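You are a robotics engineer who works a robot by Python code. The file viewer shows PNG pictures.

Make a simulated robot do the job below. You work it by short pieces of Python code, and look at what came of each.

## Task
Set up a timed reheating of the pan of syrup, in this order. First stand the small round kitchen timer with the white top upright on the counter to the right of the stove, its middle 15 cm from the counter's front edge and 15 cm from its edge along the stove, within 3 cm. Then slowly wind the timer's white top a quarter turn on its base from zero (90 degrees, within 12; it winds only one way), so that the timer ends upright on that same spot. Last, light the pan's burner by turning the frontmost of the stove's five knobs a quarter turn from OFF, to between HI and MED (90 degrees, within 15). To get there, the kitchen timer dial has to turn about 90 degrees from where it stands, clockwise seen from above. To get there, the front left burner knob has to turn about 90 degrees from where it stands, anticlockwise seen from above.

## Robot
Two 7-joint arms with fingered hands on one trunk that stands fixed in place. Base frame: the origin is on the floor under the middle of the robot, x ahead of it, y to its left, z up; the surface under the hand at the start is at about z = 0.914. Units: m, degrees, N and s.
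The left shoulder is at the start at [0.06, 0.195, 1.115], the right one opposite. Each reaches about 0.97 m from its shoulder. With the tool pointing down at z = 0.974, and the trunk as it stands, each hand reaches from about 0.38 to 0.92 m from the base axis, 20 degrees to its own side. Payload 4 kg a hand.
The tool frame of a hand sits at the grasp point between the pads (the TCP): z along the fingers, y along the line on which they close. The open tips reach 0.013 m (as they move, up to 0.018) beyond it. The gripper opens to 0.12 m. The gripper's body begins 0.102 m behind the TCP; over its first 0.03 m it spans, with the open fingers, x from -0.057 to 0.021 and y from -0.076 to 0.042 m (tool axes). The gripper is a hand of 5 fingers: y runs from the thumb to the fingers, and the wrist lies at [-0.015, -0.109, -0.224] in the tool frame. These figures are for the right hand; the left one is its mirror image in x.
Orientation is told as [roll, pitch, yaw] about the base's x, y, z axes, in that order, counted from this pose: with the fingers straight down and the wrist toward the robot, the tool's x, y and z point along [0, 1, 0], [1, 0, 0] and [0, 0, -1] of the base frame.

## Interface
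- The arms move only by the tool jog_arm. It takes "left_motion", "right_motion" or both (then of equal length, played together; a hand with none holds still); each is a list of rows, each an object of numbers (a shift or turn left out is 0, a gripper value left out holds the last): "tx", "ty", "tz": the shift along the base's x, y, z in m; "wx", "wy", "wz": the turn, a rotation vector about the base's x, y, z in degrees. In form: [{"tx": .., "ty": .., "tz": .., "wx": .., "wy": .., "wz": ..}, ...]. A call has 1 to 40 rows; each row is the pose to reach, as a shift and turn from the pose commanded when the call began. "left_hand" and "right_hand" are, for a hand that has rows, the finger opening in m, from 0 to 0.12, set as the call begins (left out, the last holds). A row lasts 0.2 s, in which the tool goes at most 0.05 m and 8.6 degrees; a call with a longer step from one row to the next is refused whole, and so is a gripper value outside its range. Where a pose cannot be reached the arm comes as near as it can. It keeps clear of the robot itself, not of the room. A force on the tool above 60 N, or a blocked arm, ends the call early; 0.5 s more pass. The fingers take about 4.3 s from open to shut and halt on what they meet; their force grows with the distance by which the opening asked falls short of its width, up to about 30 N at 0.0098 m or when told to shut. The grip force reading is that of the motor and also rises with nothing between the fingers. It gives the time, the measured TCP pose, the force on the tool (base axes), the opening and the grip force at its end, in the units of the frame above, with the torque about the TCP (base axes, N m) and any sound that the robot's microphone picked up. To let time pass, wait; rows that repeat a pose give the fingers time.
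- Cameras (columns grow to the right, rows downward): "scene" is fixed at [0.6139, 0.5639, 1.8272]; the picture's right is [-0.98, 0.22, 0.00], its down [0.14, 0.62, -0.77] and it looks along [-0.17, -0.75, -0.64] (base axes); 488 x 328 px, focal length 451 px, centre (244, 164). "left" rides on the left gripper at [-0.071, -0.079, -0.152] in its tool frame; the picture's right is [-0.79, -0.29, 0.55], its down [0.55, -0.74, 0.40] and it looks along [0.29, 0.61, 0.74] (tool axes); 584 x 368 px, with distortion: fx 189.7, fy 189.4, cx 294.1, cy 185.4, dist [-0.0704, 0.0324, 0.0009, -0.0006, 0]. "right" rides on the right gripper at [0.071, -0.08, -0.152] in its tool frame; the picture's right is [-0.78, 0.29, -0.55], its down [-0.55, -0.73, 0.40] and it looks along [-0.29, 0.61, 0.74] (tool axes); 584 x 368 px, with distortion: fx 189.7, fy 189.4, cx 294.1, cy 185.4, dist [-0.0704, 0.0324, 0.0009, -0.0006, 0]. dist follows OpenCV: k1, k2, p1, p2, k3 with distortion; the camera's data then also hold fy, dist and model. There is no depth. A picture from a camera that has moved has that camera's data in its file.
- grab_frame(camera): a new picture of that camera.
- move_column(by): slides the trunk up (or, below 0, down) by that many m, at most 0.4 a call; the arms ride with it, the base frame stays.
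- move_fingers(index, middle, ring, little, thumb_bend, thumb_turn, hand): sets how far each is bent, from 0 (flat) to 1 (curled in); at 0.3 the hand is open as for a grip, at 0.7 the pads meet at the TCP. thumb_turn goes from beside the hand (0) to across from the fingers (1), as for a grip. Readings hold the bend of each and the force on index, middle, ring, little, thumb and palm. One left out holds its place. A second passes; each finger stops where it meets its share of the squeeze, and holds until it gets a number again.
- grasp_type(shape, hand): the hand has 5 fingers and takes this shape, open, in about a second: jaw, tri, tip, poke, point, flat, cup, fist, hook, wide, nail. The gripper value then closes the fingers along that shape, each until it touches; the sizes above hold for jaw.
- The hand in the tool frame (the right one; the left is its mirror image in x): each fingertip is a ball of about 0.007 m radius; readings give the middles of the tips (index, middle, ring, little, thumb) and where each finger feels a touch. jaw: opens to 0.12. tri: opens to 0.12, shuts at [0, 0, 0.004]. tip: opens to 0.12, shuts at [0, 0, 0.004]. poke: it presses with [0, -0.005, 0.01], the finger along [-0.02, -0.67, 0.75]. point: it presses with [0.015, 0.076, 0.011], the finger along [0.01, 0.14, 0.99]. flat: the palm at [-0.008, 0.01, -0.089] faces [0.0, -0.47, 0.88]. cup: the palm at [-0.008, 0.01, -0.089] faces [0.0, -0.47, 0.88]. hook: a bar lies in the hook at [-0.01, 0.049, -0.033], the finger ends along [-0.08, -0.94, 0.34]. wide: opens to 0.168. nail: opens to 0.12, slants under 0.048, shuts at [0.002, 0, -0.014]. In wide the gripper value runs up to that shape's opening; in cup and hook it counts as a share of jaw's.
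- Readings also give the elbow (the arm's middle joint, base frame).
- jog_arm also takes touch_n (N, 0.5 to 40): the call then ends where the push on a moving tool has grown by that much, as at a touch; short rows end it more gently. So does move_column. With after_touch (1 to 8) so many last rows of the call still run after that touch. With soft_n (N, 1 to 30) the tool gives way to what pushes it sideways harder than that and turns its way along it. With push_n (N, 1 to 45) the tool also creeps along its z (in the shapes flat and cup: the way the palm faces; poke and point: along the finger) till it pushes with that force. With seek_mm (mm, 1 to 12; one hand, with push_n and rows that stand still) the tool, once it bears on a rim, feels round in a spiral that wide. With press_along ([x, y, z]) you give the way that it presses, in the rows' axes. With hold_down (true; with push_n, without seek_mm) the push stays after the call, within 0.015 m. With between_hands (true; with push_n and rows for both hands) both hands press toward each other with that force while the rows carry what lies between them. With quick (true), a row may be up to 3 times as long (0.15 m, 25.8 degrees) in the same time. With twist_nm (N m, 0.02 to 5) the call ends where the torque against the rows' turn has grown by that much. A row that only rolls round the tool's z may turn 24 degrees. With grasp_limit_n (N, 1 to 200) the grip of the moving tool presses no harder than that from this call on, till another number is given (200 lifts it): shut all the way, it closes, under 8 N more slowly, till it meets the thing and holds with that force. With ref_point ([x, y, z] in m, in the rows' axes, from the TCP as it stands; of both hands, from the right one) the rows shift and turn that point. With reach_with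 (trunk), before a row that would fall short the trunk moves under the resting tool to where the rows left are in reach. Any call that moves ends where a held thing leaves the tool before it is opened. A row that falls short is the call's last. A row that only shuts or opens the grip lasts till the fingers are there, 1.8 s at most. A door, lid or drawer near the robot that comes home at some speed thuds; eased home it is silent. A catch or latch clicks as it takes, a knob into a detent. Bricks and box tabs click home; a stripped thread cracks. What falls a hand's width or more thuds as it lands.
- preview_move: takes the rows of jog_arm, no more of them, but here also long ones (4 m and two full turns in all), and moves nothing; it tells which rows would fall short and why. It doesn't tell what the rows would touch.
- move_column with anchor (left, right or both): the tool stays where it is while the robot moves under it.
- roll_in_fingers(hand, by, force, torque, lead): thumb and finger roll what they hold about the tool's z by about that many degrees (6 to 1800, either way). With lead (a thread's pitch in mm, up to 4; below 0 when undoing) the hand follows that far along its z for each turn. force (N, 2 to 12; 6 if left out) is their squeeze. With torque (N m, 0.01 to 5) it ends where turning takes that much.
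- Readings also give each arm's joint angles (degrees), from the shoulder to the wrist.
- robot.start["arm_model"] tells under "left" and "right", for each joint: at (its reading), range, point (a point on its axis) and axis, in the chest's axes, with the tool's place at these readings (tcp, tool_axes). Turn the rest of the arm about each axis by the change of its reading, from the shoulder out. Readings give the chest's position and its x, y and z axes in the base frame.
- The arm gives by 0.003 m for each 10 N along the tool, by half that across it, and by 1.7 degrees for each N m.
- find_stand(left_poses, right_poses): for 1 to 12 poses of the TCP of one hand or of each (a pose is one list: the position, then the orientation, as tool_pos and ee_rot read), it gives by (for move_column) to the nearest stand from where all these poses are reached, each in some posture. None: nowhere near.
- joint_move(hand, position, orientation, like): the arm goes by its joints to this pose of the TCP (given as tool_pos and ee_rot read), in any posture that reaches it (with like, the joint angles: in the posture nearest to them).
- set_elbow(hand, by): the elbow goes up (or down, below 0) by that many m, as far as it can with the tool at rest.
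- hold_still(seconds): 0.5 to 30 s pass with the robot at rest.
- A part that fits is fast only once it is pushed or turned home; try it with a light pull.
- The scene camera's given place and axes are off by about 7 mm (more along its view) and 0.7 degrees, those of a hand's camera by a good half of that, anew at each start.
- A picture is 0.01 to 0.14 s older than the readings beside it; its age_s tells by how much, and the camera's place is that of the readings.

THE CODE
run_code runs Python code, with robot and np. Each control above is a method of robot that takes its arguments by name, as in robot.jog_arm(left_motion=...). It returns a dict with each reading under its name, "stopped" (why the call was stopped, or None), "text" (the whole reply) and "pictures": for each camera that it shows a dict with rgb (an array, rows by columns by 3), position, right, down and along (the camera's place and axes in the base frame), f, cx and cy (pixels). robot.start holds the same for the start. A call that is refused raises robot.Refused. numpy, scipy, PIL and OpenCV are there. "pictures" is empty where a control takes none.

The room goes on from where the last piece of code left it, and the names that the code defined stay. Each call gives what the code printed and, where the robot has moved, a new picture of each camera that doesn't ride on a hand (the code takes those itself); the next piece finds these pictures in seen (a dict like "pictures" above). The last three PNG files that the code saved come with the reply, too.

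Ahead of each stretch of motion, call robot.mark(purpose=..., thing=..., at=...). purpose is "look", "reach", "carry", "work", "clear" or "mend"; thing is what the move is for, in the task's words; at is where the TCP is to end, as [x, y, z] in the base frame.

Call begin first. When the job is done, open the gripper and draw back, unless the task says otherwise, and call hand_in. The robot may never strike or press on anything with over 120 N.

Request:
begin()

```text
The code runs in /workdir/runs/start0.
time_s: 0.0
left_tool_pos: [0.5701, -0.0905, 1.2427]
left_ee_rot: [0.1, 0.0, -0.2]
left_ft_force: [0.0, -0.6, 0.6]
left_torque: [-0.02, 0.0, 0.03]
left_grip_width: 0.1196
left_finger_force: 0.0
left_shape: jaw
left_bend: [0.3, 0.3, 0.3, 0.3, 0.3, 0.97]
left_finger forces: [0.0, 0.0, 0.0, 0.0, 0.1, 0.0]
left_fingertips: [[-0.0055, 0.0665, 0.005], [0.0111, 0.0673, 0.0039], [0.0284, 0.068, 0.0], [0.0431, 0.0687, -0.0188], [-0.0001, -0.0662, 0.0031]]
left_joint angles: [-26.7, 27.0, 28.1, 89.1, -58.4, 67.8, 68.5]
left_elbow: [0.2214, 0.2038, 1.4307]
right_tool_pos: [0.3185, -0.4452, 1.1995]
right_ee_rot: [0.1, 0.2, -0.1]
right_ft_force: [0.4, 0.0, -0.6]
right_torque: [-0.02, 0.0, -0.02]
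right_grip_width: 0.1197
right_finger_force: 0.1
right_shape: jaw
right_bend: [0.3, 0.3, 0.3, 0.3, 0.3, 0.97]
right_finger forces: [0.1, 0.1, 0.0, 0.1, 0.0, 0.1]
right_fingertips: [[0.0057, 0.0666, 0.0053], [-0.0107, 0.0669, 0.005], [-0.0284, 0.0676, 0.0003], [-0.0436, 0.069, -0.0183], [-0.0001, -0.0671, 0.0018]]
right_joint angles: [21.2, -32.4, -2.3, 118.4, -2.3, 52.7, -29.7]
right_elbow: [-0.0847, -0.2525, 1.4319]
trunk travel left (down, up): [-0.537, 0.053]
chest position: [0.0021, 0.001, 1.1145]
chest axes: [[1.0, 0.0002, -0.0008], [-0.0002, 1.0, 0.001], [0.0008, -0.001, 1.0]]
at 0 s; pictures: scene
```

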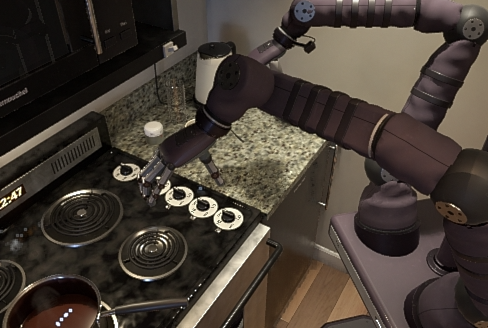

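```python
from PIL import Image
import cv2
print(robot.start.keys())
print(robot.start['arm_model'])
P={}
for c in ['scene','left','right']:
    r=robot.grab_frame(camera=c)
    p=r['pictures'][c]
    P[c]=p
    print(c,{k:v for k,v in p.items() if k!='rgb'})
    s=3 if c=='scene' else 2
    Image.fromarray(p['rgb']).resize((p['rgb'].shape[1]*s,p['rgb'].shape[0]*s),Image.LANCZOS).save(f'{c}0.png')
```

```text
dict_keys(['stopped', 'text', 'time_s', 'left_tool_pos', 'left_ee_rot', 'left_ft_force', 'left_torque', 'left_grip_width', 'left_finger_force', 'left_shape', 'left_bend', 'left_finger forces', 'left_fingertips', 'left_joint angles', 'left_elbow', 'right_tool_pos', 'right_ee_rot', 'right_ft_force', 'right_torque', 'right_grip_width', 'right_finger_force', 'right_shape', 'right_bend', 'right_finger forces', 'right_fingertips', 'right_joint angles', 'right_elbow', 'trunk travel left (down, up)', 'chest position', 'chest axes', 'pictures', 'arm_model'])
{'left': {'at': [-26.71, 27.0, 28.09, 89.14, -58.36, 67.85, 68.54], 'range': [[-129.0, 129.0], [-84.0, 118.0], [-147.0, 147.0], [2.0, 147.0], [-164.0, 164.0], [-115.0, 115.0], [-172.0, 172.0]], 'point': [[0.0592, 0.1386, -0.1559], [0.0591, 0.1957, 0.0001], [0.1019, 0.2078, 0.096], [0.2202, 0.2036, 0.3156], [0.2913, 0.1107, 0.339], [0.459, -0.0731, 0.3523], [0.5012, -0.0732, 0.2964]], 'axis': [[-0.0008, 0.3438, 0.9391], [0.4498, 0.8388, -0.3067], [-0.4048, -0.1147, -0.9072], [0.7717, 0.4894, -0.4062], [-0.4966, 0.8626, 0.096], [0.7431, 0.3654, 0.5606], [-0.6027, 0.0014, 0.798]], 'slides': [False, False, False, False, False, False, False], 'tcp': [0.5678, -0.0884, 0.1287], 'tool_axes': [[0.0012, 1.0, -0.0008], [1.0, -0.0012, 0.0011], [0.0011, -0.0008, -1.0]]}, 'right': {'at': [21.24, -32.44, -2.35, 118.35, -2.28, 52.66, -29.7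], 'range': [[-129.0, 129.0], [-84.0, 118.0], [-147.0, 147.0], [2.0, 147.0], [-164.0, 164.0], [-115.0, 115.0], [-172.0, 172.0]], 'point': [[0.0592, -0.1367, -0.1557], [0.0591, -0.1936, 0.0005], [0.0062, -0.2048, 0.0913], [-0.0883, -0.25, 0.3178], [0.0126, -0.3073, 0.3455], [0.2072, -0.4587, 0.3099], [0.2494, -0.4588, 0.2541]], 'axis': [[0.0008, 0.342, -0.9397], [0.362, 0.8759, 0.3191], [-0.5007, -0.1061, 0.8591], [0.3939, 0.8559, 0.3352], [0.9162, -0.3951, -0.0676], [0.3965, 0.8684, 0.2976], [0.6024, -0.0015, -0.7982]], 'slides': [False, False, False, False, False, False, False], 'tcp': [0.316, -0.444, 0.0863], 'tool_axes': [[0.0012, 1.0, -0.001], [1.0, -0.0012, 0.0007], [0.0007, -0.001, -1.0]]}}
scene {'position': array([0.6139, 0.5639, 1.8272]), 'right': array([-0.9757,  0.2193,  0.    ]), 'down': array([ 0.14  ,  0.6231, -0.7695]), 'along': array([-0.1687, -0.7508, -0.6387]), 'f': 450.6, 'cx': 244.0, 'cy': 164.0, 'age_s': 0.041}
left {'position': array([ 0.4908, -0.1605,  1.3939]), 'right': array([-0.2909, -0.784 , -0.5484]), 'down': array([-0.7334,  0.5508, -0.3984]), 'along': array([ 0.6144,  0.2863, -0.7352]), 'f': 189.7, 'cx': 294.1, 'cy': 185.4, 'fy': 189.4, 'dist': array([-0.0704,  0.0324,  0.0009, -0.0006,  0.    ]), 'model': 'radial', 'age_s': 0.016}
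right {'position': array([ 0.2403, -0.3754,  1.3523]), 'right': array([ 0.2911, -0.7851,  0.5466]), 'down': array([-0.7354, -0.5491, -0.397 ]), 'along': array([ 0.6119, -0.2864, -0.7373]), 'f': 189.7, 'cx': 294.1, 'cy': 185.4, 'fy': 189.4, 'dist': array([-0.0704,  0.0324,  0.0009, -0.0006,  0.    ]), 'model': 'radial', 'age_s': 0.024}
at 0 s; pictures: scene0.png, left0.png, right0.png
```

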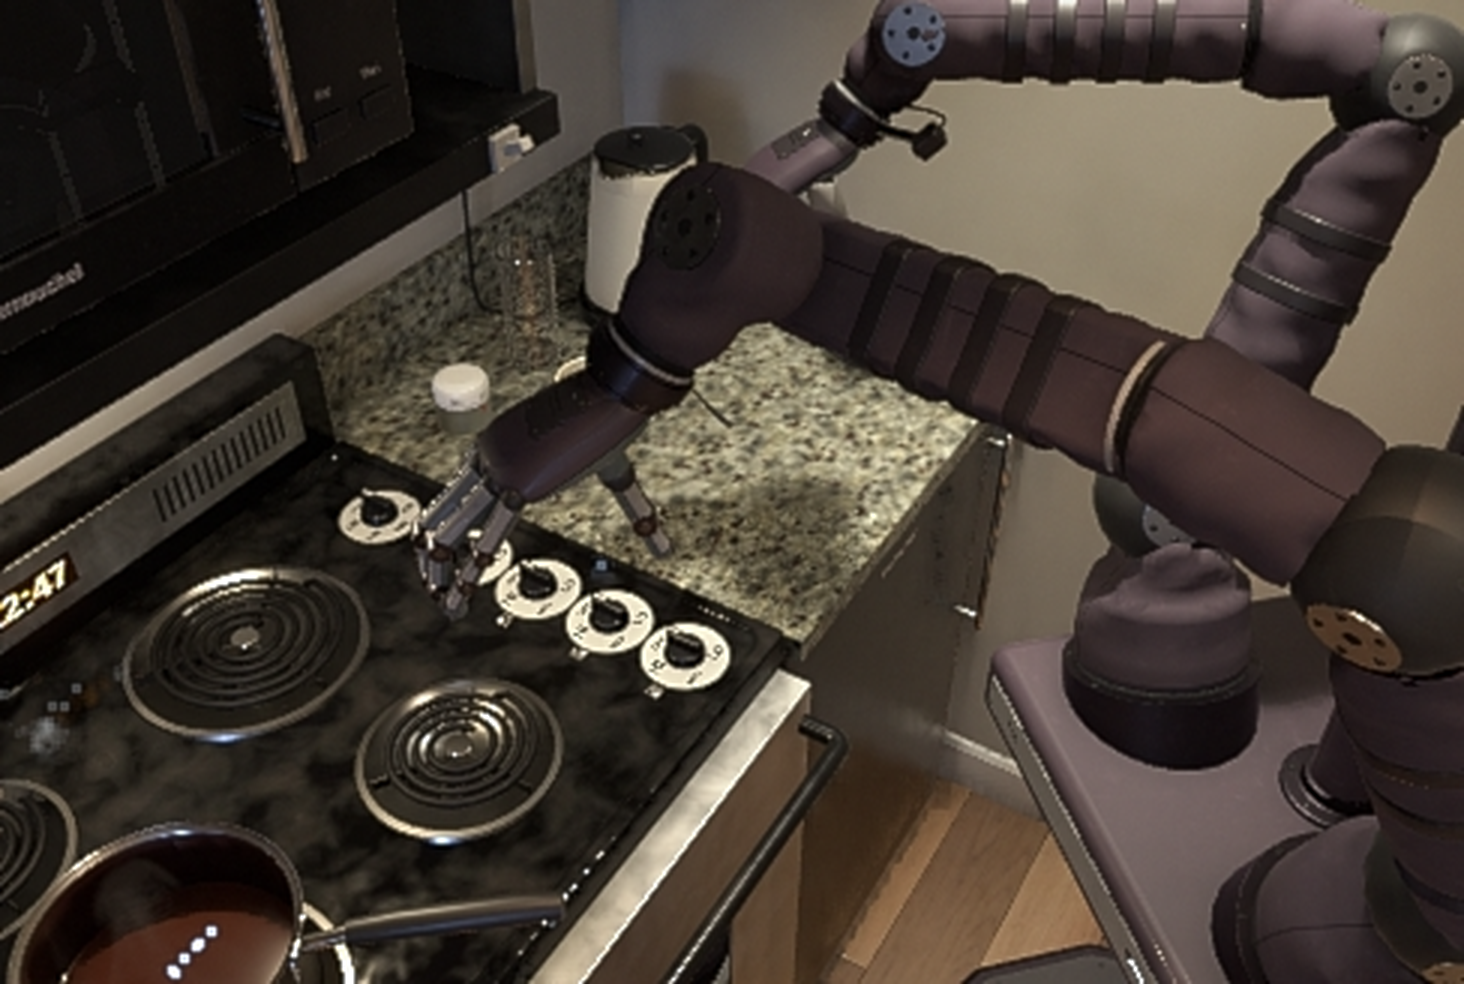

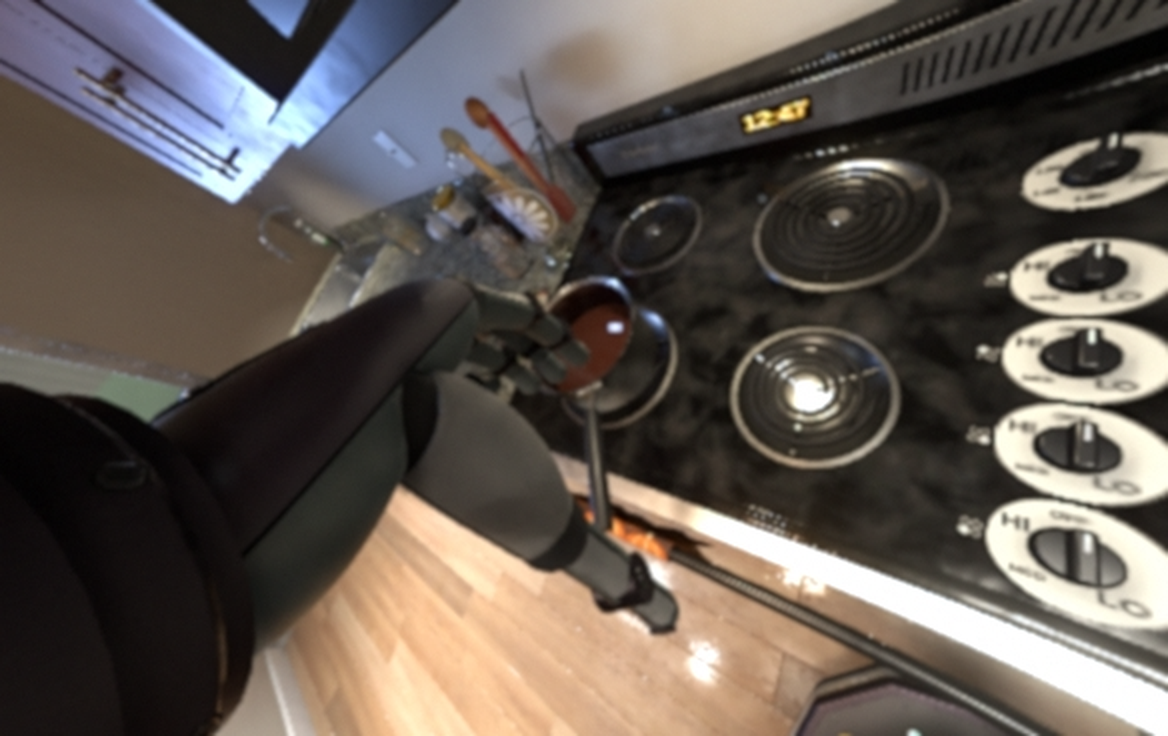

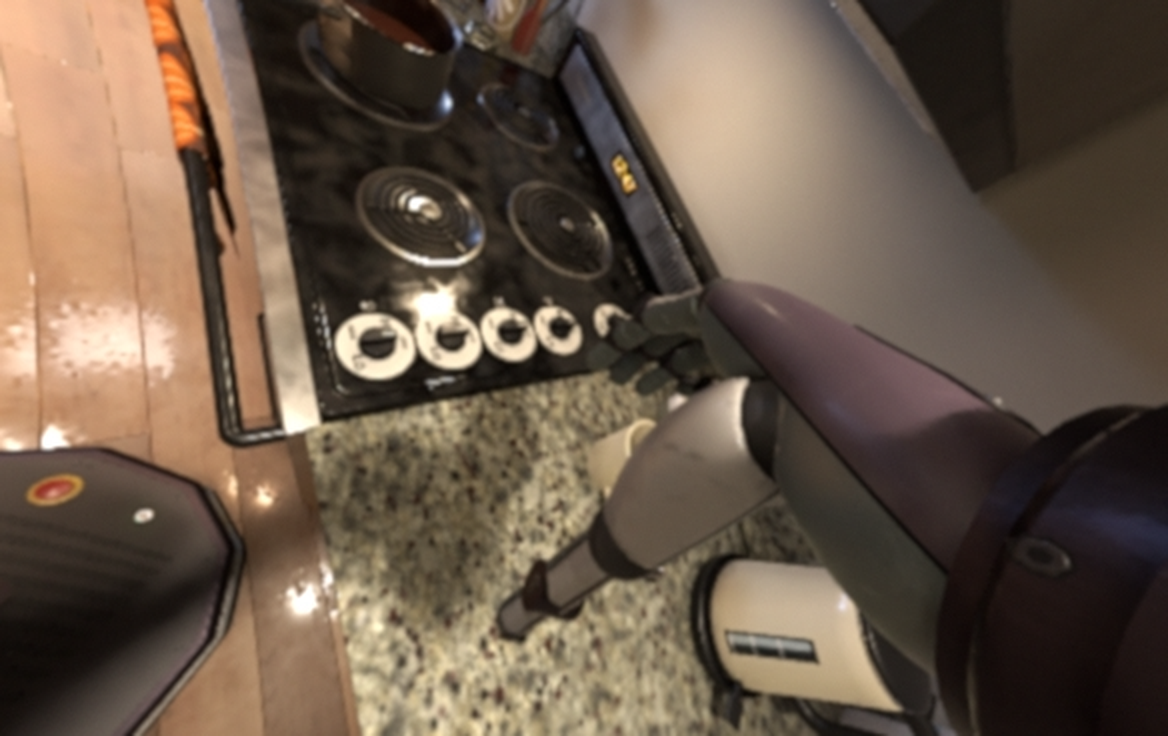

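```python
def ray(p,u,v):
    if 'dist' in p:
        K=np.array([[p['f'],0,p['cx']],[0,p['fy'],p['cy']],[0,0,1]])
        xy=cv2.undistortPointsIter(np.array([[[u,v]]],float),K,np.array(p['dist']),None,None,(3,100,1e-9))[0,0]
    else:
        xy=np.array([(u-p['cx'])/p['f'],(v-p['cy'])/p['f']])
    d=xy[0]*p['right']+xy[1]*p['down']+p['along']
    return np.array(p['position']),d/np.linalg.norm(d)
def onz(p,u,v,z):
    o,d=ray(p,u,v); return o+d*(z-o[2])/d[2]
def proj(p,X):
    X=np.asarray(X,float); D=X-p['position']
    z=D@p['along']; x=D@p['right']/z; y=D@p['down']/z
    if 'dist' in p:
        k1,k2,p1,p2,k3=p['dist']; r2=x*x+y*y
        s=1+k1*r2+k2*r2*r2
        x,y=x*s+2*p1*x*y+p2*(r2+2*x*x), y*s+p1*(r2+2*y*y)+2*p2*x*y
        u=np.stack([p['f']*x+p['cx'],p['fy']*y+p['cy']],-1)
    else:
        u=np.stack([p['f']*x+p['cx'],p['f']*y+p['cy']],-1)
    return np.where((z>0)[...,None],u,-1e4)
def ortho(p,z,x0,x1,y0,y1,res=0.001,grid=0.05):
    xs=np.arange(x1,x0,-res); ys=np.arange(y1,y0,-res)
    Y,X=np.meshgrid(ys,xs)
    uv=proj(p,np.stack([X,Y,np.full_like(X,z)],-1)).astype(np.float32)
    im=cv2.remap(p['rgb'],uv[...,0],uv[...,1],cv2.INTER_CUBIC)
    if grid:
        ov=im.copy()
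        for x in np.arange(np.ceil(x0/grid)*grid,x1,grid):
            r=int(round((x1-x)/res)); cv2.line(ov,(0,r),(im.shape[1],r),(0,255,255),1); cv2.putText(im,f'{x:.2f}',(2,r-2),0,0.4,(255,255,0),1); cv2.putText(ov,f'{x:.2f}',(2,r-2),0,0.4,(255,255,0),1)
        for y in np.arange(np.ceil(y0/grid)*grid,y1,grid):
            c=int(round((y1-y)/res)); cv2.line(ov,(c,0),(c,im.shape[0]),(0,255,255),1); cv2.putText(im,f'{y:.2f}',(c+2,12),0,0.4,(255,255,0),1); cv2.putText(ov,f'{y:.2f}',(c+2,12),0,0.4,(255,255,0),1)
        im=cv2.addWeighted(im,0.7,ov,0.3,0)
    return im
def crop(p,u0,v0,u1,v1,s,name=None):
    im=Image.fromarray(p['rgb'][v0:v1,u0:u1]).resize(((u1-u0)*s,(v1-v0)*s),Image.BICUBIC)
    if name: im.save(name)
    return im
Image.fromarray(ortho(P['scene'],0.914,0.2,1.1,-0.95,0.05)).save('a.png')
Image.fromarray(ortho(P['right'],0.914,0.2,1.1,-0.95,0.05)).save('b.png')
crop(P['scene'],120,70,220,160,10,'c.png')
```

```text
at 0 s; pictures: a.png, b.png, c.png
```

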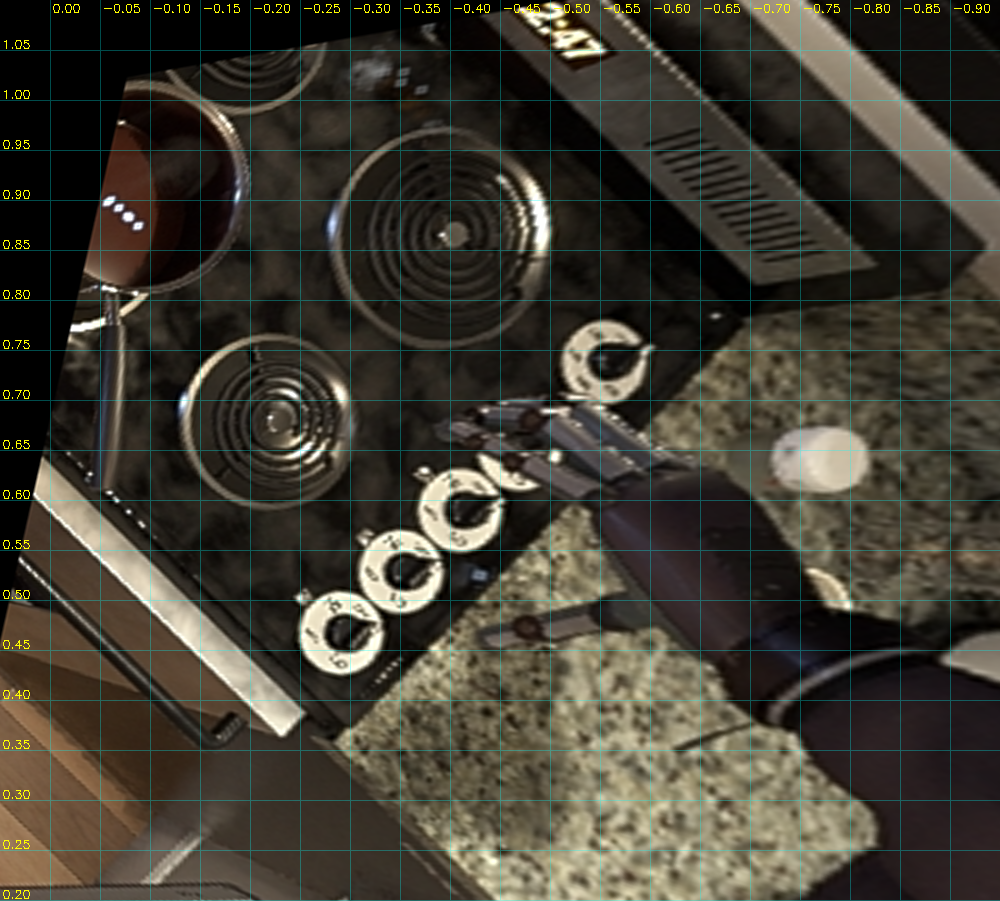

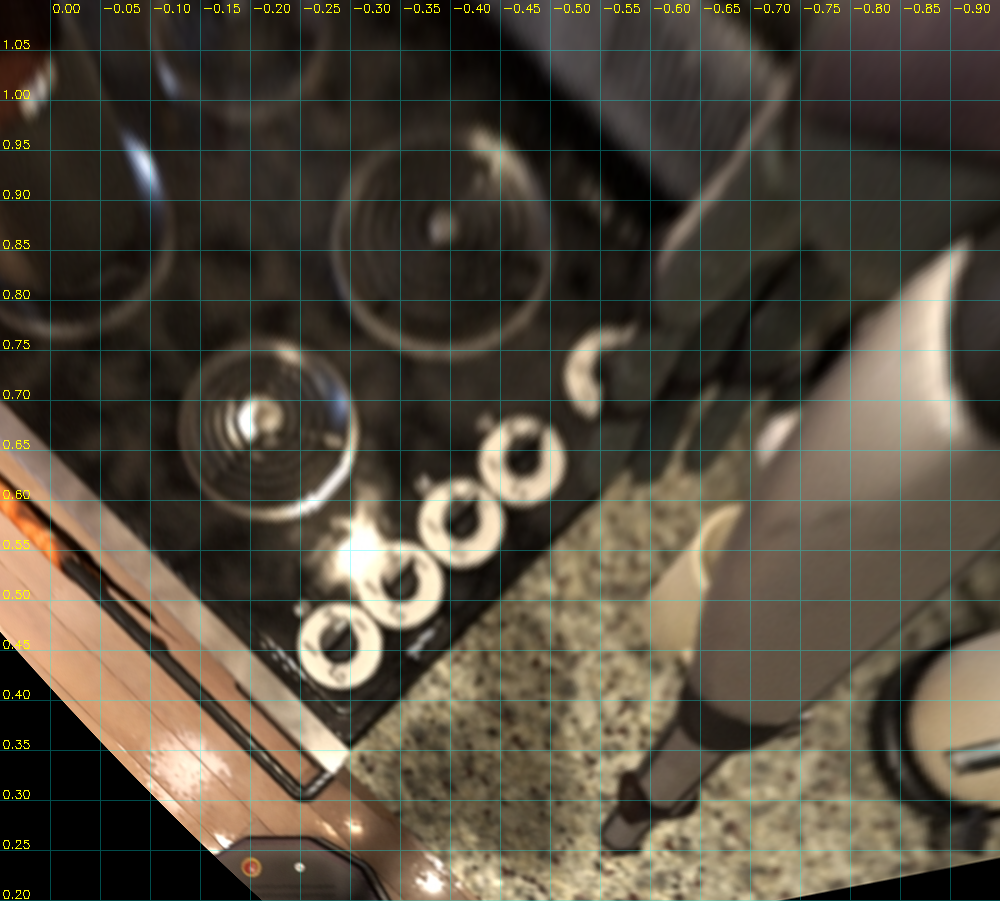

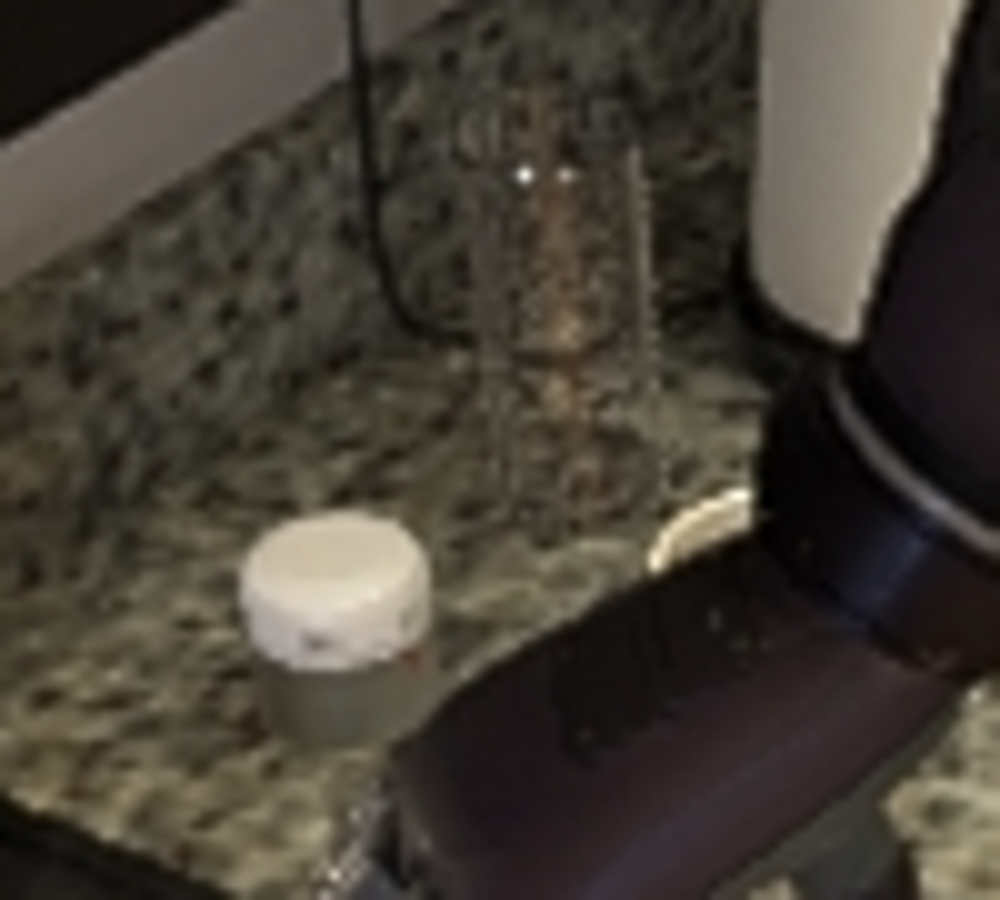

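```python
def grab(c,n=1):
    ims=[]
    for i in range(n):
        p=robot.grab_frame(camera=c)['pictures'][c]; ims.append(p['rgb'].astype(float))
    p=dict(p); p['rgb']=np.clip(np.mean(ims,0),0,255).astype(np.uint8)
    for k in ['position','right','down','along']: p[k]=np.array(p[k],float)
    return p
for c in P: P[c]=grab(c,6)
P0=dict(P)
def gam(im,g=0.6):
    return (255*(np.asarray(im)/255.)**g).astype(np.uint8)
def look(p,C,half=0.06,N=600,up=(0,0,1)):
    # virtual pinhole view at a 3D point, upright
    C=np.array(C,float); a=C-p['position']; a/=np.linalg.norm(a)
    r=np.cross(a,up); r/=np.linalg.norm(r); d=np.cross(a,r)
    t=np.linspace(-half,half,N); U,V=np.meshgrid(t,t)
    uv=proj(p,C+U[...,None]*r+V[...,None]*d).astype(np.float32)
    q=dict(position=p['position'],right=r,down=d,along=a,f=np.linalg.norm(C-p['position'])*(N-1)/(2*half),cx=(N-1)/2,cy=(N-1)/2)
    q['rgb']=cv2.remap(p['rgb'],uv[...,0],uv[...,1],cv2.INTER_CUBIC)
    return q
K0=[0.46,-0.29,0.925]
V=[look(P[c],K0,0.07,500) for c in P]
Image.fromarray(gam(np.hstack([v['rgb'] for v in V]))).save('a.png')
Image.fromarray(np.hstack([ortho(P[c],0.914,0.3,0.8,-0.6,-0.2,res=0.0008) for c in P])).save('b.png')
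Image.fromarray(gam(P['scene']['rgb'],0.5)).resize((1464,984),Image.LANCZOS).save('c.png')
```

```text
at 0 s; pictures: a.png, b.png, c.png
```

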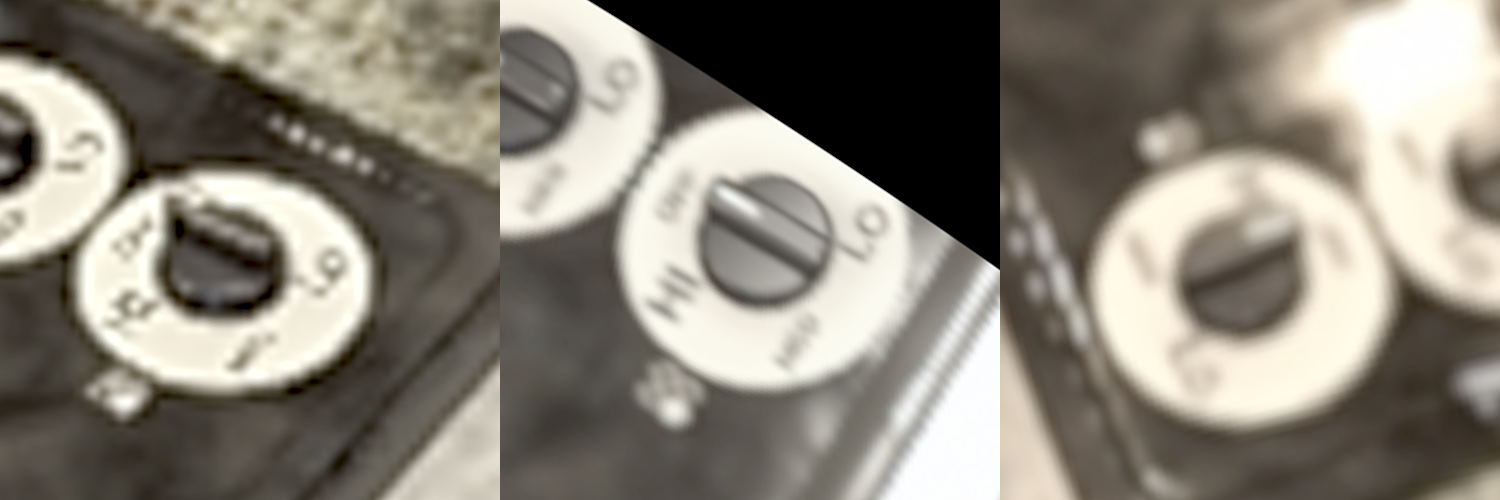

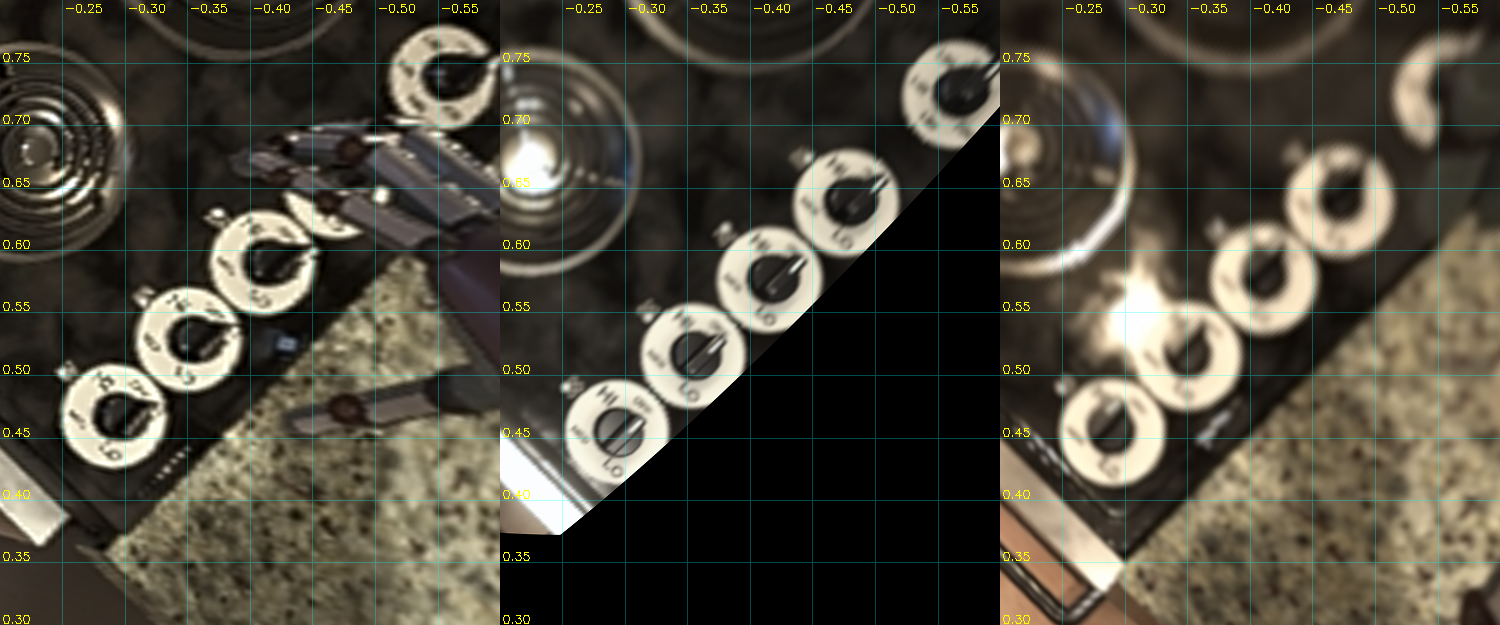

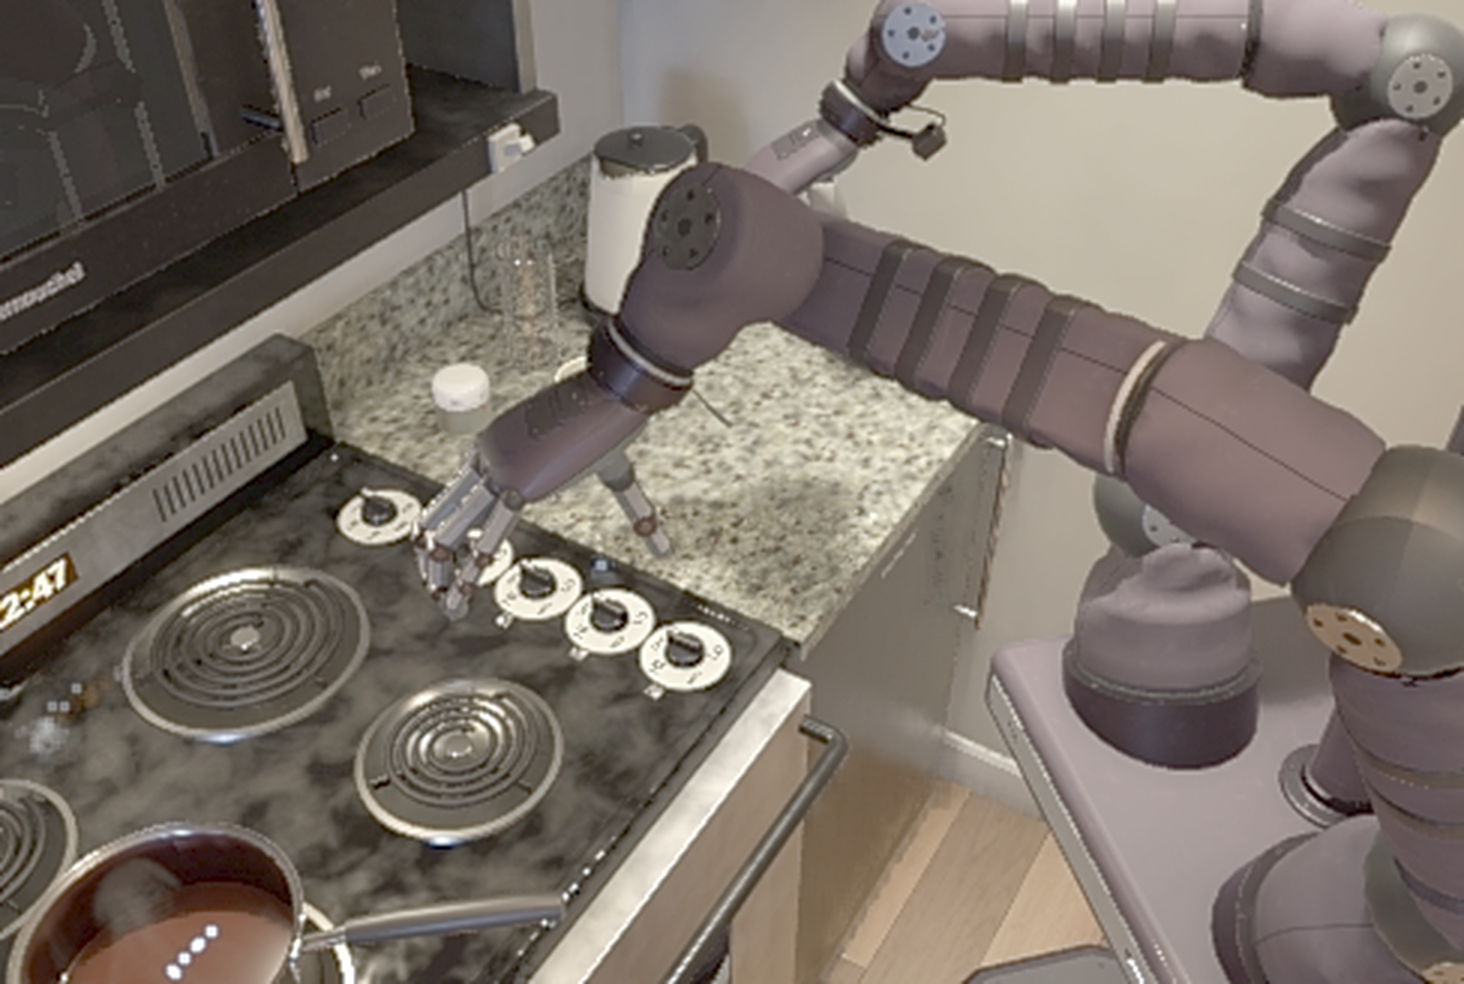

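```python
from scipy.spatial.transform import Rotation as Rot
from scipy.optimize import least_squares
from scipy.ndimage import map_coordinates, gaussian_filter1d
def samp(p,X):
    uv=proj(p,X); g=p['rgb'].astype(float).mean(2)
    return map_coordinates(g,[uv[...,1],uv[...,0]],order=1,cval=np.nan),uv
def plate_pts(p,c,z=0.914,r0=0.034,r1=0.052):
    out=[]
    for a in np.radians(np.arange(0,360,6)):
        rs=np.arange(r0,r1,0.0002); X=np.stack([c[0]+rs*np.cos(a),c[1]+rs*np.sin(a),np.full_like(rs,z)],-1)
        g,uv=samp(p,X)
        if np.isnan(g).any(): continue
        hi=g[:30].max(); lo=g[-20:].mean()
        if hi-lo<80 or g[-25:].max()>lo+25: continue
        i=np.where(g>(hi+lo)/2)[0][-1]; out.append(uv[i])
    return np.array(out)
def fitc(X):
    f=lambda q: np.hypot(X[:,0]-q[0],X[:,1]-q[1])-q[2]
    s=least_squares(f,[*X[:,:2].mean(0),0.04],loss='soft_l1',f_scale=0.0005); return s.x,np.std(s.fun)
g={'scene':[(0.467,-0.291),(0.528,-0.351),(0.591,-0.41),None,(0.739,-0.553)],
   'left':[(0.455,-0.293),(0.515,-0.354),(0.576,-0.415),(0.638,-0.477),(0.725,-0.564)],
   'right':[(0.455,-0.29),(0.515,-0.35),(0.577,-0.411),(0.639,-0.471),None]}
cen={}
for c in g:
    for i,k in enumerate(g[c]):
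        if k is None: continue
        uv=plate_pts(P0[c],k); X=np.array([onz(P0[c],*u,0.914) for u in uv]); q,e=fitc(X)
        cen[c,i]=proj(P0[c],[q[0],q[1],0.914]); print(c,i,len(uv),q.round(4),round(e,4))
def tri(obs):
    A=np.zeros((3,3));b=np.zeros(3);L=[]
    for p,u in obs:
        o,d=ray(p,*u);M=np.eye(3)-np.outer(d,d);A+=M;b+=M@o;L.append((M,o))
    X=np.linalg.solve(A,b);return X,[round(float(np.linalg.norm(M@(X-o))),4) for M,o in L]
for i in range(4): print(i,tri([(P0[c],cen[c,i]) for c in ['left','right']]))
R0=np.array([[0,1,0],[1,0,0],[0,0,-1.]]).T
def toolR(rpy): return Rot.from_euler('xyz',rpy,degrees=True).as_matrix()@R0
st=robot.start
tips=np.array(st['left_tool_pos'])+np.array(st['left_fingertips'])@toolR(st['left_ee_rot']).T
im=gam(crop(P0['scene'],125,140,245,220,10)).copy()
for u in proj(P0['scene'],tips): cv2.circle(im,(int((u[0]-125+.5)*10),int((u[1]-140+.5)*10)),35,(0,255,0),1)
Image.fromarray(im).save('a.png')
Image.fromarray(gam(P0['right']['rgb'],0.6)).resize((1460,920),Image.LANCZOS).save('b.png')
```

```text
scene 0 52 [ 0.4675 -0.2906  0.0412] 0.0006
scene 1 42 [ 0.5289 -0.3504  0.0413] 0.0004
scene 2 41 [ 0.5901 -0.4097  0.0412] 0.0004
scene 4 50 [ 0.7381 -0.5537  0.0414] 0.0007
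left 0 31 [ 0.4541 -0.2934  0.0417] 0.0007
left 1 28 [ 0.5155 -0.3543  0.0416] 0.0004
left 2 28 [ 0.5763 -0.4154  0.0418] 0.0003
left 3 36 [ 0.6374 -0.4773  0.0423] 0.0005
left 4 41 [ 0.7241 -0.5644  0.0426] 0.0008
right 0 47 [ 0.4544 -0.2896  0.0421] 0.0006
right 1 28 [ 0.5156 -0.3494  0.0428] 0.0003
right 2 41 [ 0.5769 -0.4108  0.0425] 0.0007
right 3 43 [ 0.6394 -0.4716  0.0423] 0.0009
0 (array([ 0.45358147, -0.29131869,  0.91775097]), [0.0013, 0.0013])
1 (array([ 0.51418206, -0.35096386,  0.91847676]), [0.0017, 0.0017])
2 (array([ 0.57448758, -0.41146961,  0.91883185]), [0.0015, 0.0015])
3 (array([ 0.6343424 , -0.47113971,  0.9210916 ]), [0.0014, 0.0014])
at 0 s; pictures: a.png, b.png
```

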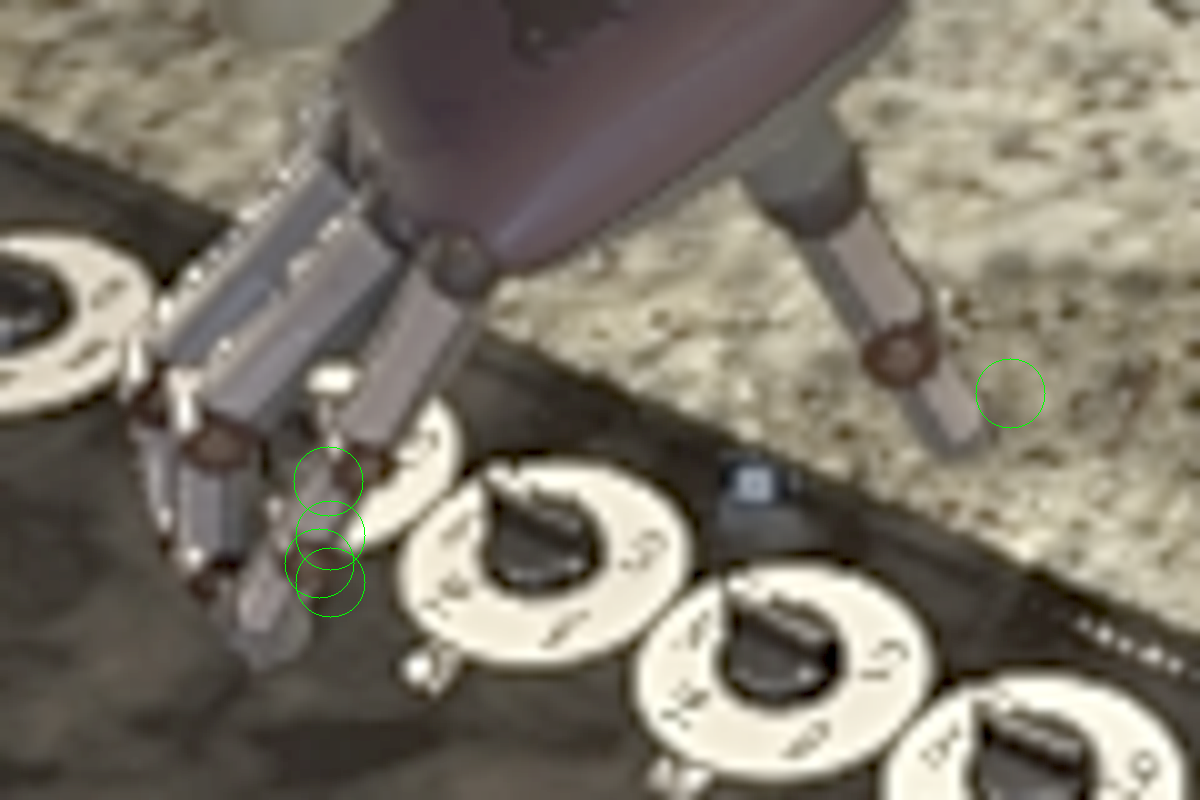

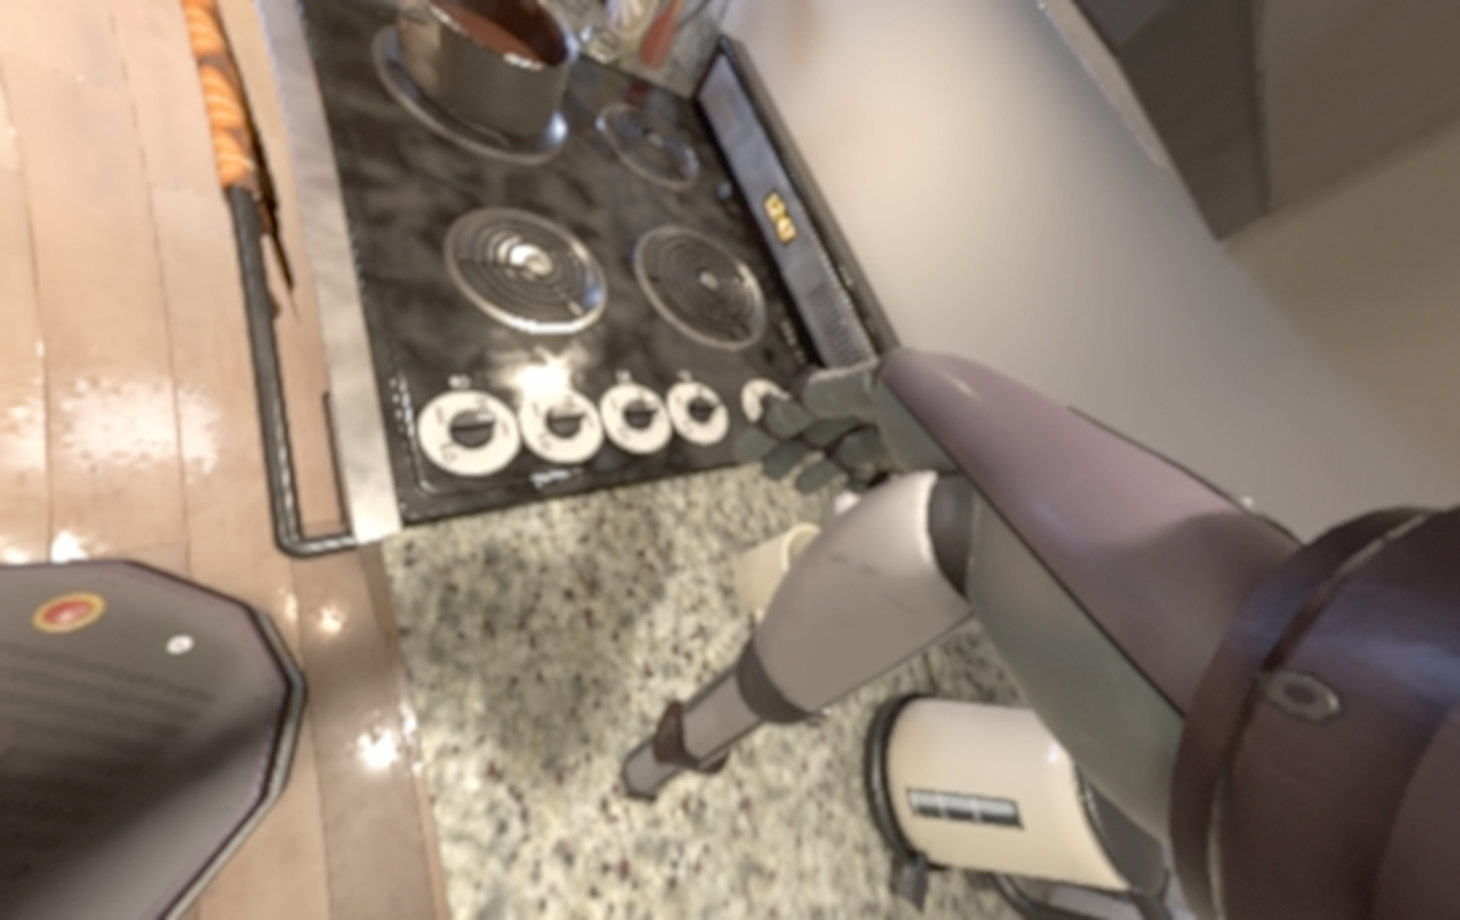

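```python
def corr(p,q):
    A=np.stack([p['right'],p['down'],p['along']],1)
    B=A@Rot.from_rotvec(q[3:]).as_matrix()
    r=dict(p); r['position']=p['position']+A@q[:3]; r['right'],r['down'],r['along']=B.T
    return r
tipobs=[('scene',tips[4],(219.7,182.0)),('scene',tips[3],(150.3,200.0)),('scene',tips[2],(151.7,202.5))]
def res(x):
    Q={'scene':x[0:6],'left':x[6:12],'right':x[12:18]}
    C={c:corr(P0[c],Q[c]) for c in Q}
    kx,ky,kz,a,s,s4=x[18:]
    r=[]
    for (c,i),uv in cen.items():
        t=s*i if i<4 else s4
        r+=list((proj(C[c],[kx+t*np.cos(a),ky+t*np.sin(a),kz])-uv)/0.2)
    for c,X,uv in tipobs: r+=list((proj(C[c],X)-uv)/1.2)
    r+=list(Q['scene']/[.005,.005,.008,.008,.008,.008])
    for c in ['left','right']: r+=list(Q[c]/[.0025,.0025,.004,.0045,.0045,.0045])
    return np.array(r)
s=least_squares(res,np.r_[np.zeros(18),0.454,-0.291,0.918,-0.785,0.086,0.38])
Q={'scene':s.x[0:6],'left':s.x[6:12],'right':s.x[12:18]}
print(s.x.round(4),np.degrees(s.x[21]),s.cost)
print(np.sqrt(np.diag(np.linalg.inv(s.jac.T@s.jac)))[18:])
C0={c:corr(P0[c],Q[c]) for c in Q}
KN=s.x[18:21].copy(); ang=s.x[21]
D=np.array([np.cos(ang),np.sin(ang),0]); Rr=np.array([np.sin(ang),-np.cos(ang),0])
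O=np.array([0.35,-0.295,0.914])
def toC(X): X=np.asarray(X)-O; return np.array([X@D,X@Rr,X[2]+O[2]])
def frC(d,r,z): X=O+d*D+r*Rr; X[2]=z; return X
def orthoC(p,z,d0,d1,r0,r1,res=0.001,grid=0.05):
    ds=np.arange(d1,d0,-res); rs=np.arange(r0,r1,res); RR,DD=np.meshgrid(rs,ds)
    X=O+DD[...,None]*D+RR[...,None]*Rr; X[...,2]=z
    uv=proj(p,X).astype(np.float32); im=cv2.remap(p['rgb'],uv[...,0],uv[...,1],cv2.INTER_CUBIC); im=gam(im,0.7)
    ov=im.copy()
    for x in np.arange(np.ceil(d0/grid)*grid,d1,grid):
        r=int(round((d1-x)/res)); cv2.line(ov,(0,r),(im.shape[1],r),(0,255,255),1)
        for I in(im,ov): cv2.putText(I,f'{x:.2f}',(2,r-2),0,0.4,(255,0,0),1)
    for y in np.arange(np.ceil(r0/grid)*grid,r1,grid):
        c=int(round((y-r0)/res)); cv2.line(ov,(c,0),(c,im.shape[0]),(0,255,255),1)
        for I in(im,ov): cv2.putText(I,f'{y:.2f}',(c+2,12),0,0.4,(255,0,0),1)
    return cv2.addWeighted(im,0.7,ov,0.3,0)
Image.fromarray(np.hstack([orthoC(C0[c],0.914,-0.08,0.72,-0.15,0.6) for c in ['scene','right']])).save('a.png')
def s3(u,v): return ((u+.5)/3-.5,(v+.5)/3-.5)
def onplane(p,u,v,n,X0):
    o,d=ray(p,u,v); return o+d*((X0-o)@n)/(d@n)
for nm,uv in [('mw corner',(413,135)),('shelf top corner',(558,95)),('shelf bot corner',(558,135)),('shelf bot left',(0,475))]:
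    for dd in (0.2,0.25,0.3,0.35): print(nm,toC(onplane(C0['scene'],*s3(*uv),D,frC(dd,0,0))).round(3))
for dd in (0.6,0.63,0.66): print('wall corner',toC(onplane(C0['right'],1218/2.5,240/2.5,D,frC(dd,0,0))).round(3))
print('tools',toC(st['left_tool_pos']),toC(st['right_tool_pos']))
```

```text
[ 2.800e-03 -3.300e-03  1.600e-03  3.300e-03  9.700e-03  6.200e-03
  5.000e-04  5.000e-04 -1.000e-03 -4.000e-03 -8.000e-04 -1.400e-03
  1.300e-03 -8.000e-04  1.000e-04 -1.200e-03  8.000e-04  3.300e-03
  4.530e-01 -2.913e-01  9.213e-01 -7.835e-01  8.510e-02  3.763e-01] -44.88854856359877 8.06679390736359
[0.00188907 0.00220559 0.00338351 0.0033309  0.00056669 0.00253573]
mw corner [ 0.2   -0.185  1.442]
mw corner [ 0.25  -0.136  1.411]
mw corner [ 0.3   -0.087  1.38 ]
mw corner [ 0.35  -0.038  1.349]
shelf top corner [ 0.2   -0.031  1.414]
shelf top corner [0.25  0.03  1.381]
shelf top corner [0.3   0.091 1.347]
shelf top corner [0.35  0.153 1.314]
shelf bot corner [ 0.2   -0.035  1.384]
shelf bot corner [0.25  0.026 1.348]
shelf bot corner [0.3   0.087 1.312]
shelf bot corner [0.35  0.148 1.276]
shelf bot left [ 0.2   -0.519  1.382]
shelf bot left [ 0.25  -0.497  1.346]
shelf bot left [ 0.3   -0.475  1.31 ]
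shelf bot left [ 0.35  -0.453  1.274]
wall corner [0.6   0.011 1.368]
wall corner [0.63  0.005 1.369]
wall corner [ 6.60e-01 -1.00e-03  1.37e+00]
tools [ 0.01161486 -0.30021551  1.2427    ] [0.0836835  0.12864433 1.1995    ]
at 0 s; pictures: a.png
```

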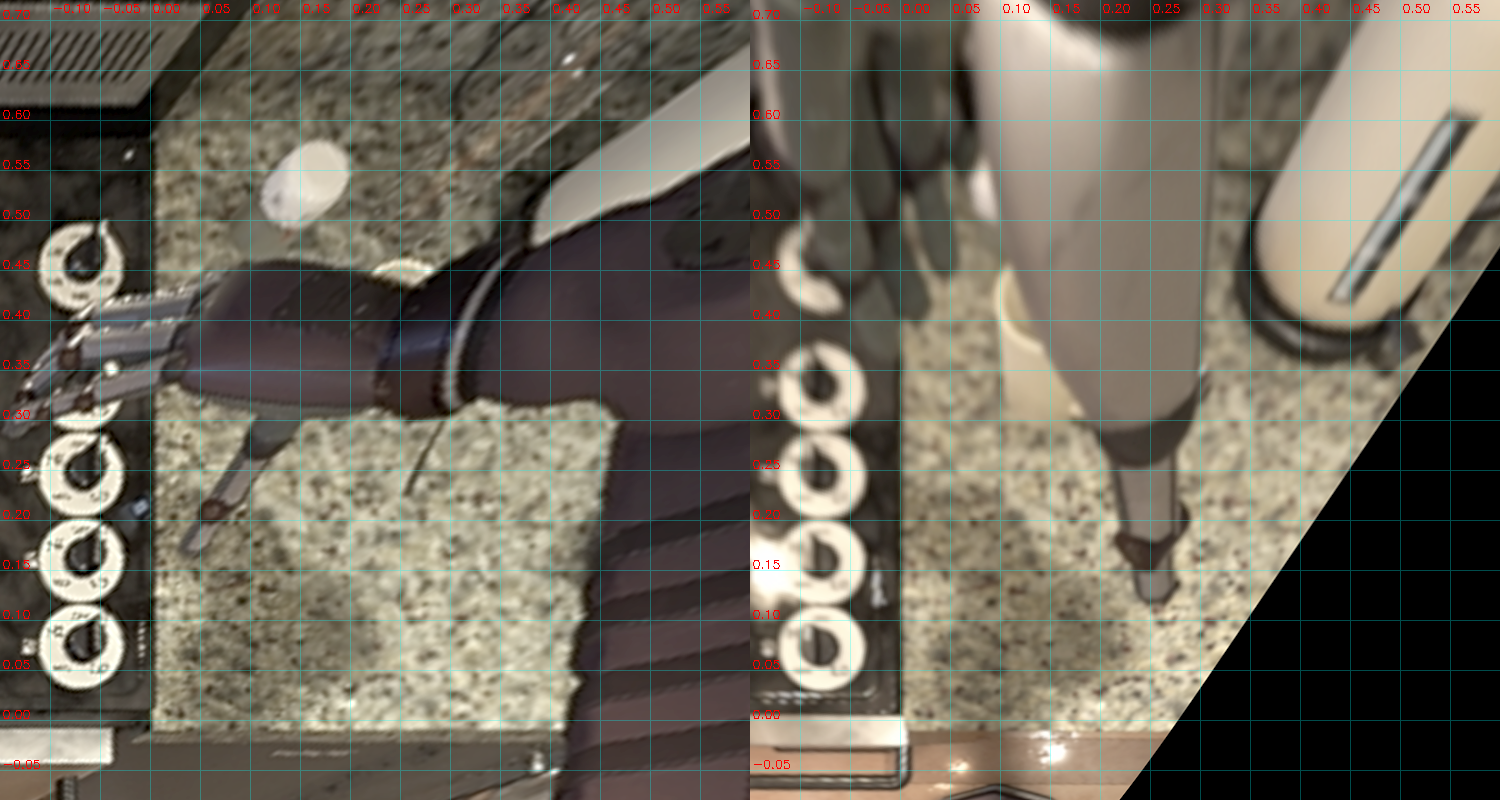

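```python
def drawcyl(v,c,r,zs,col=(0,255,0)):
    im=v['rgb']
    a=np.radians(np.arange(0,361,5))
    for z in zs:
        uv=proj(v,np.stack([c[0]+r*np.cos(a),c[1]+r*np.sin(a),np.full_like(a,z)],-1))
        for u in uv: cv2.circle(im,(int(round(u[0])),int(round(u[1]))),1,col,-1)
T0=frC(0.492,0.113,0.914)
v=look(C0['scene'],T0+[0,0,0.03],0.07,700); v['rgb']=gam(v['rgb'],0.8); raw=v['rgb'].copy()
drawcyl(v,T0,0.033,[0.914,0.944,0.974])
Image.fromarray(np.hstack([raw,v['rgb']])).save('a.png')
print(T0); TG=frC(0.139,0.152,0.914); print(TG)
print(robot.find_stand(right_poses=[[*T0[:2],0.96,0,0,-45],[*T0[:2],1.08,0,0,-45],[*TG[:2],0.96,0,0,0],[*TG[:2],0.96,0,0,-95]],left_poses=[[*KN[:2],0.945,0,0,-135],[*KN[:2],0.945,0,0,-45]])['text'])
```

```text
[ 0.61882512 -0.72227749  0.914     ]
[ 0.34120789 -0.50078557  0.914     ]
by: 0.0
at 0 s; pictures: scene, a.png
```

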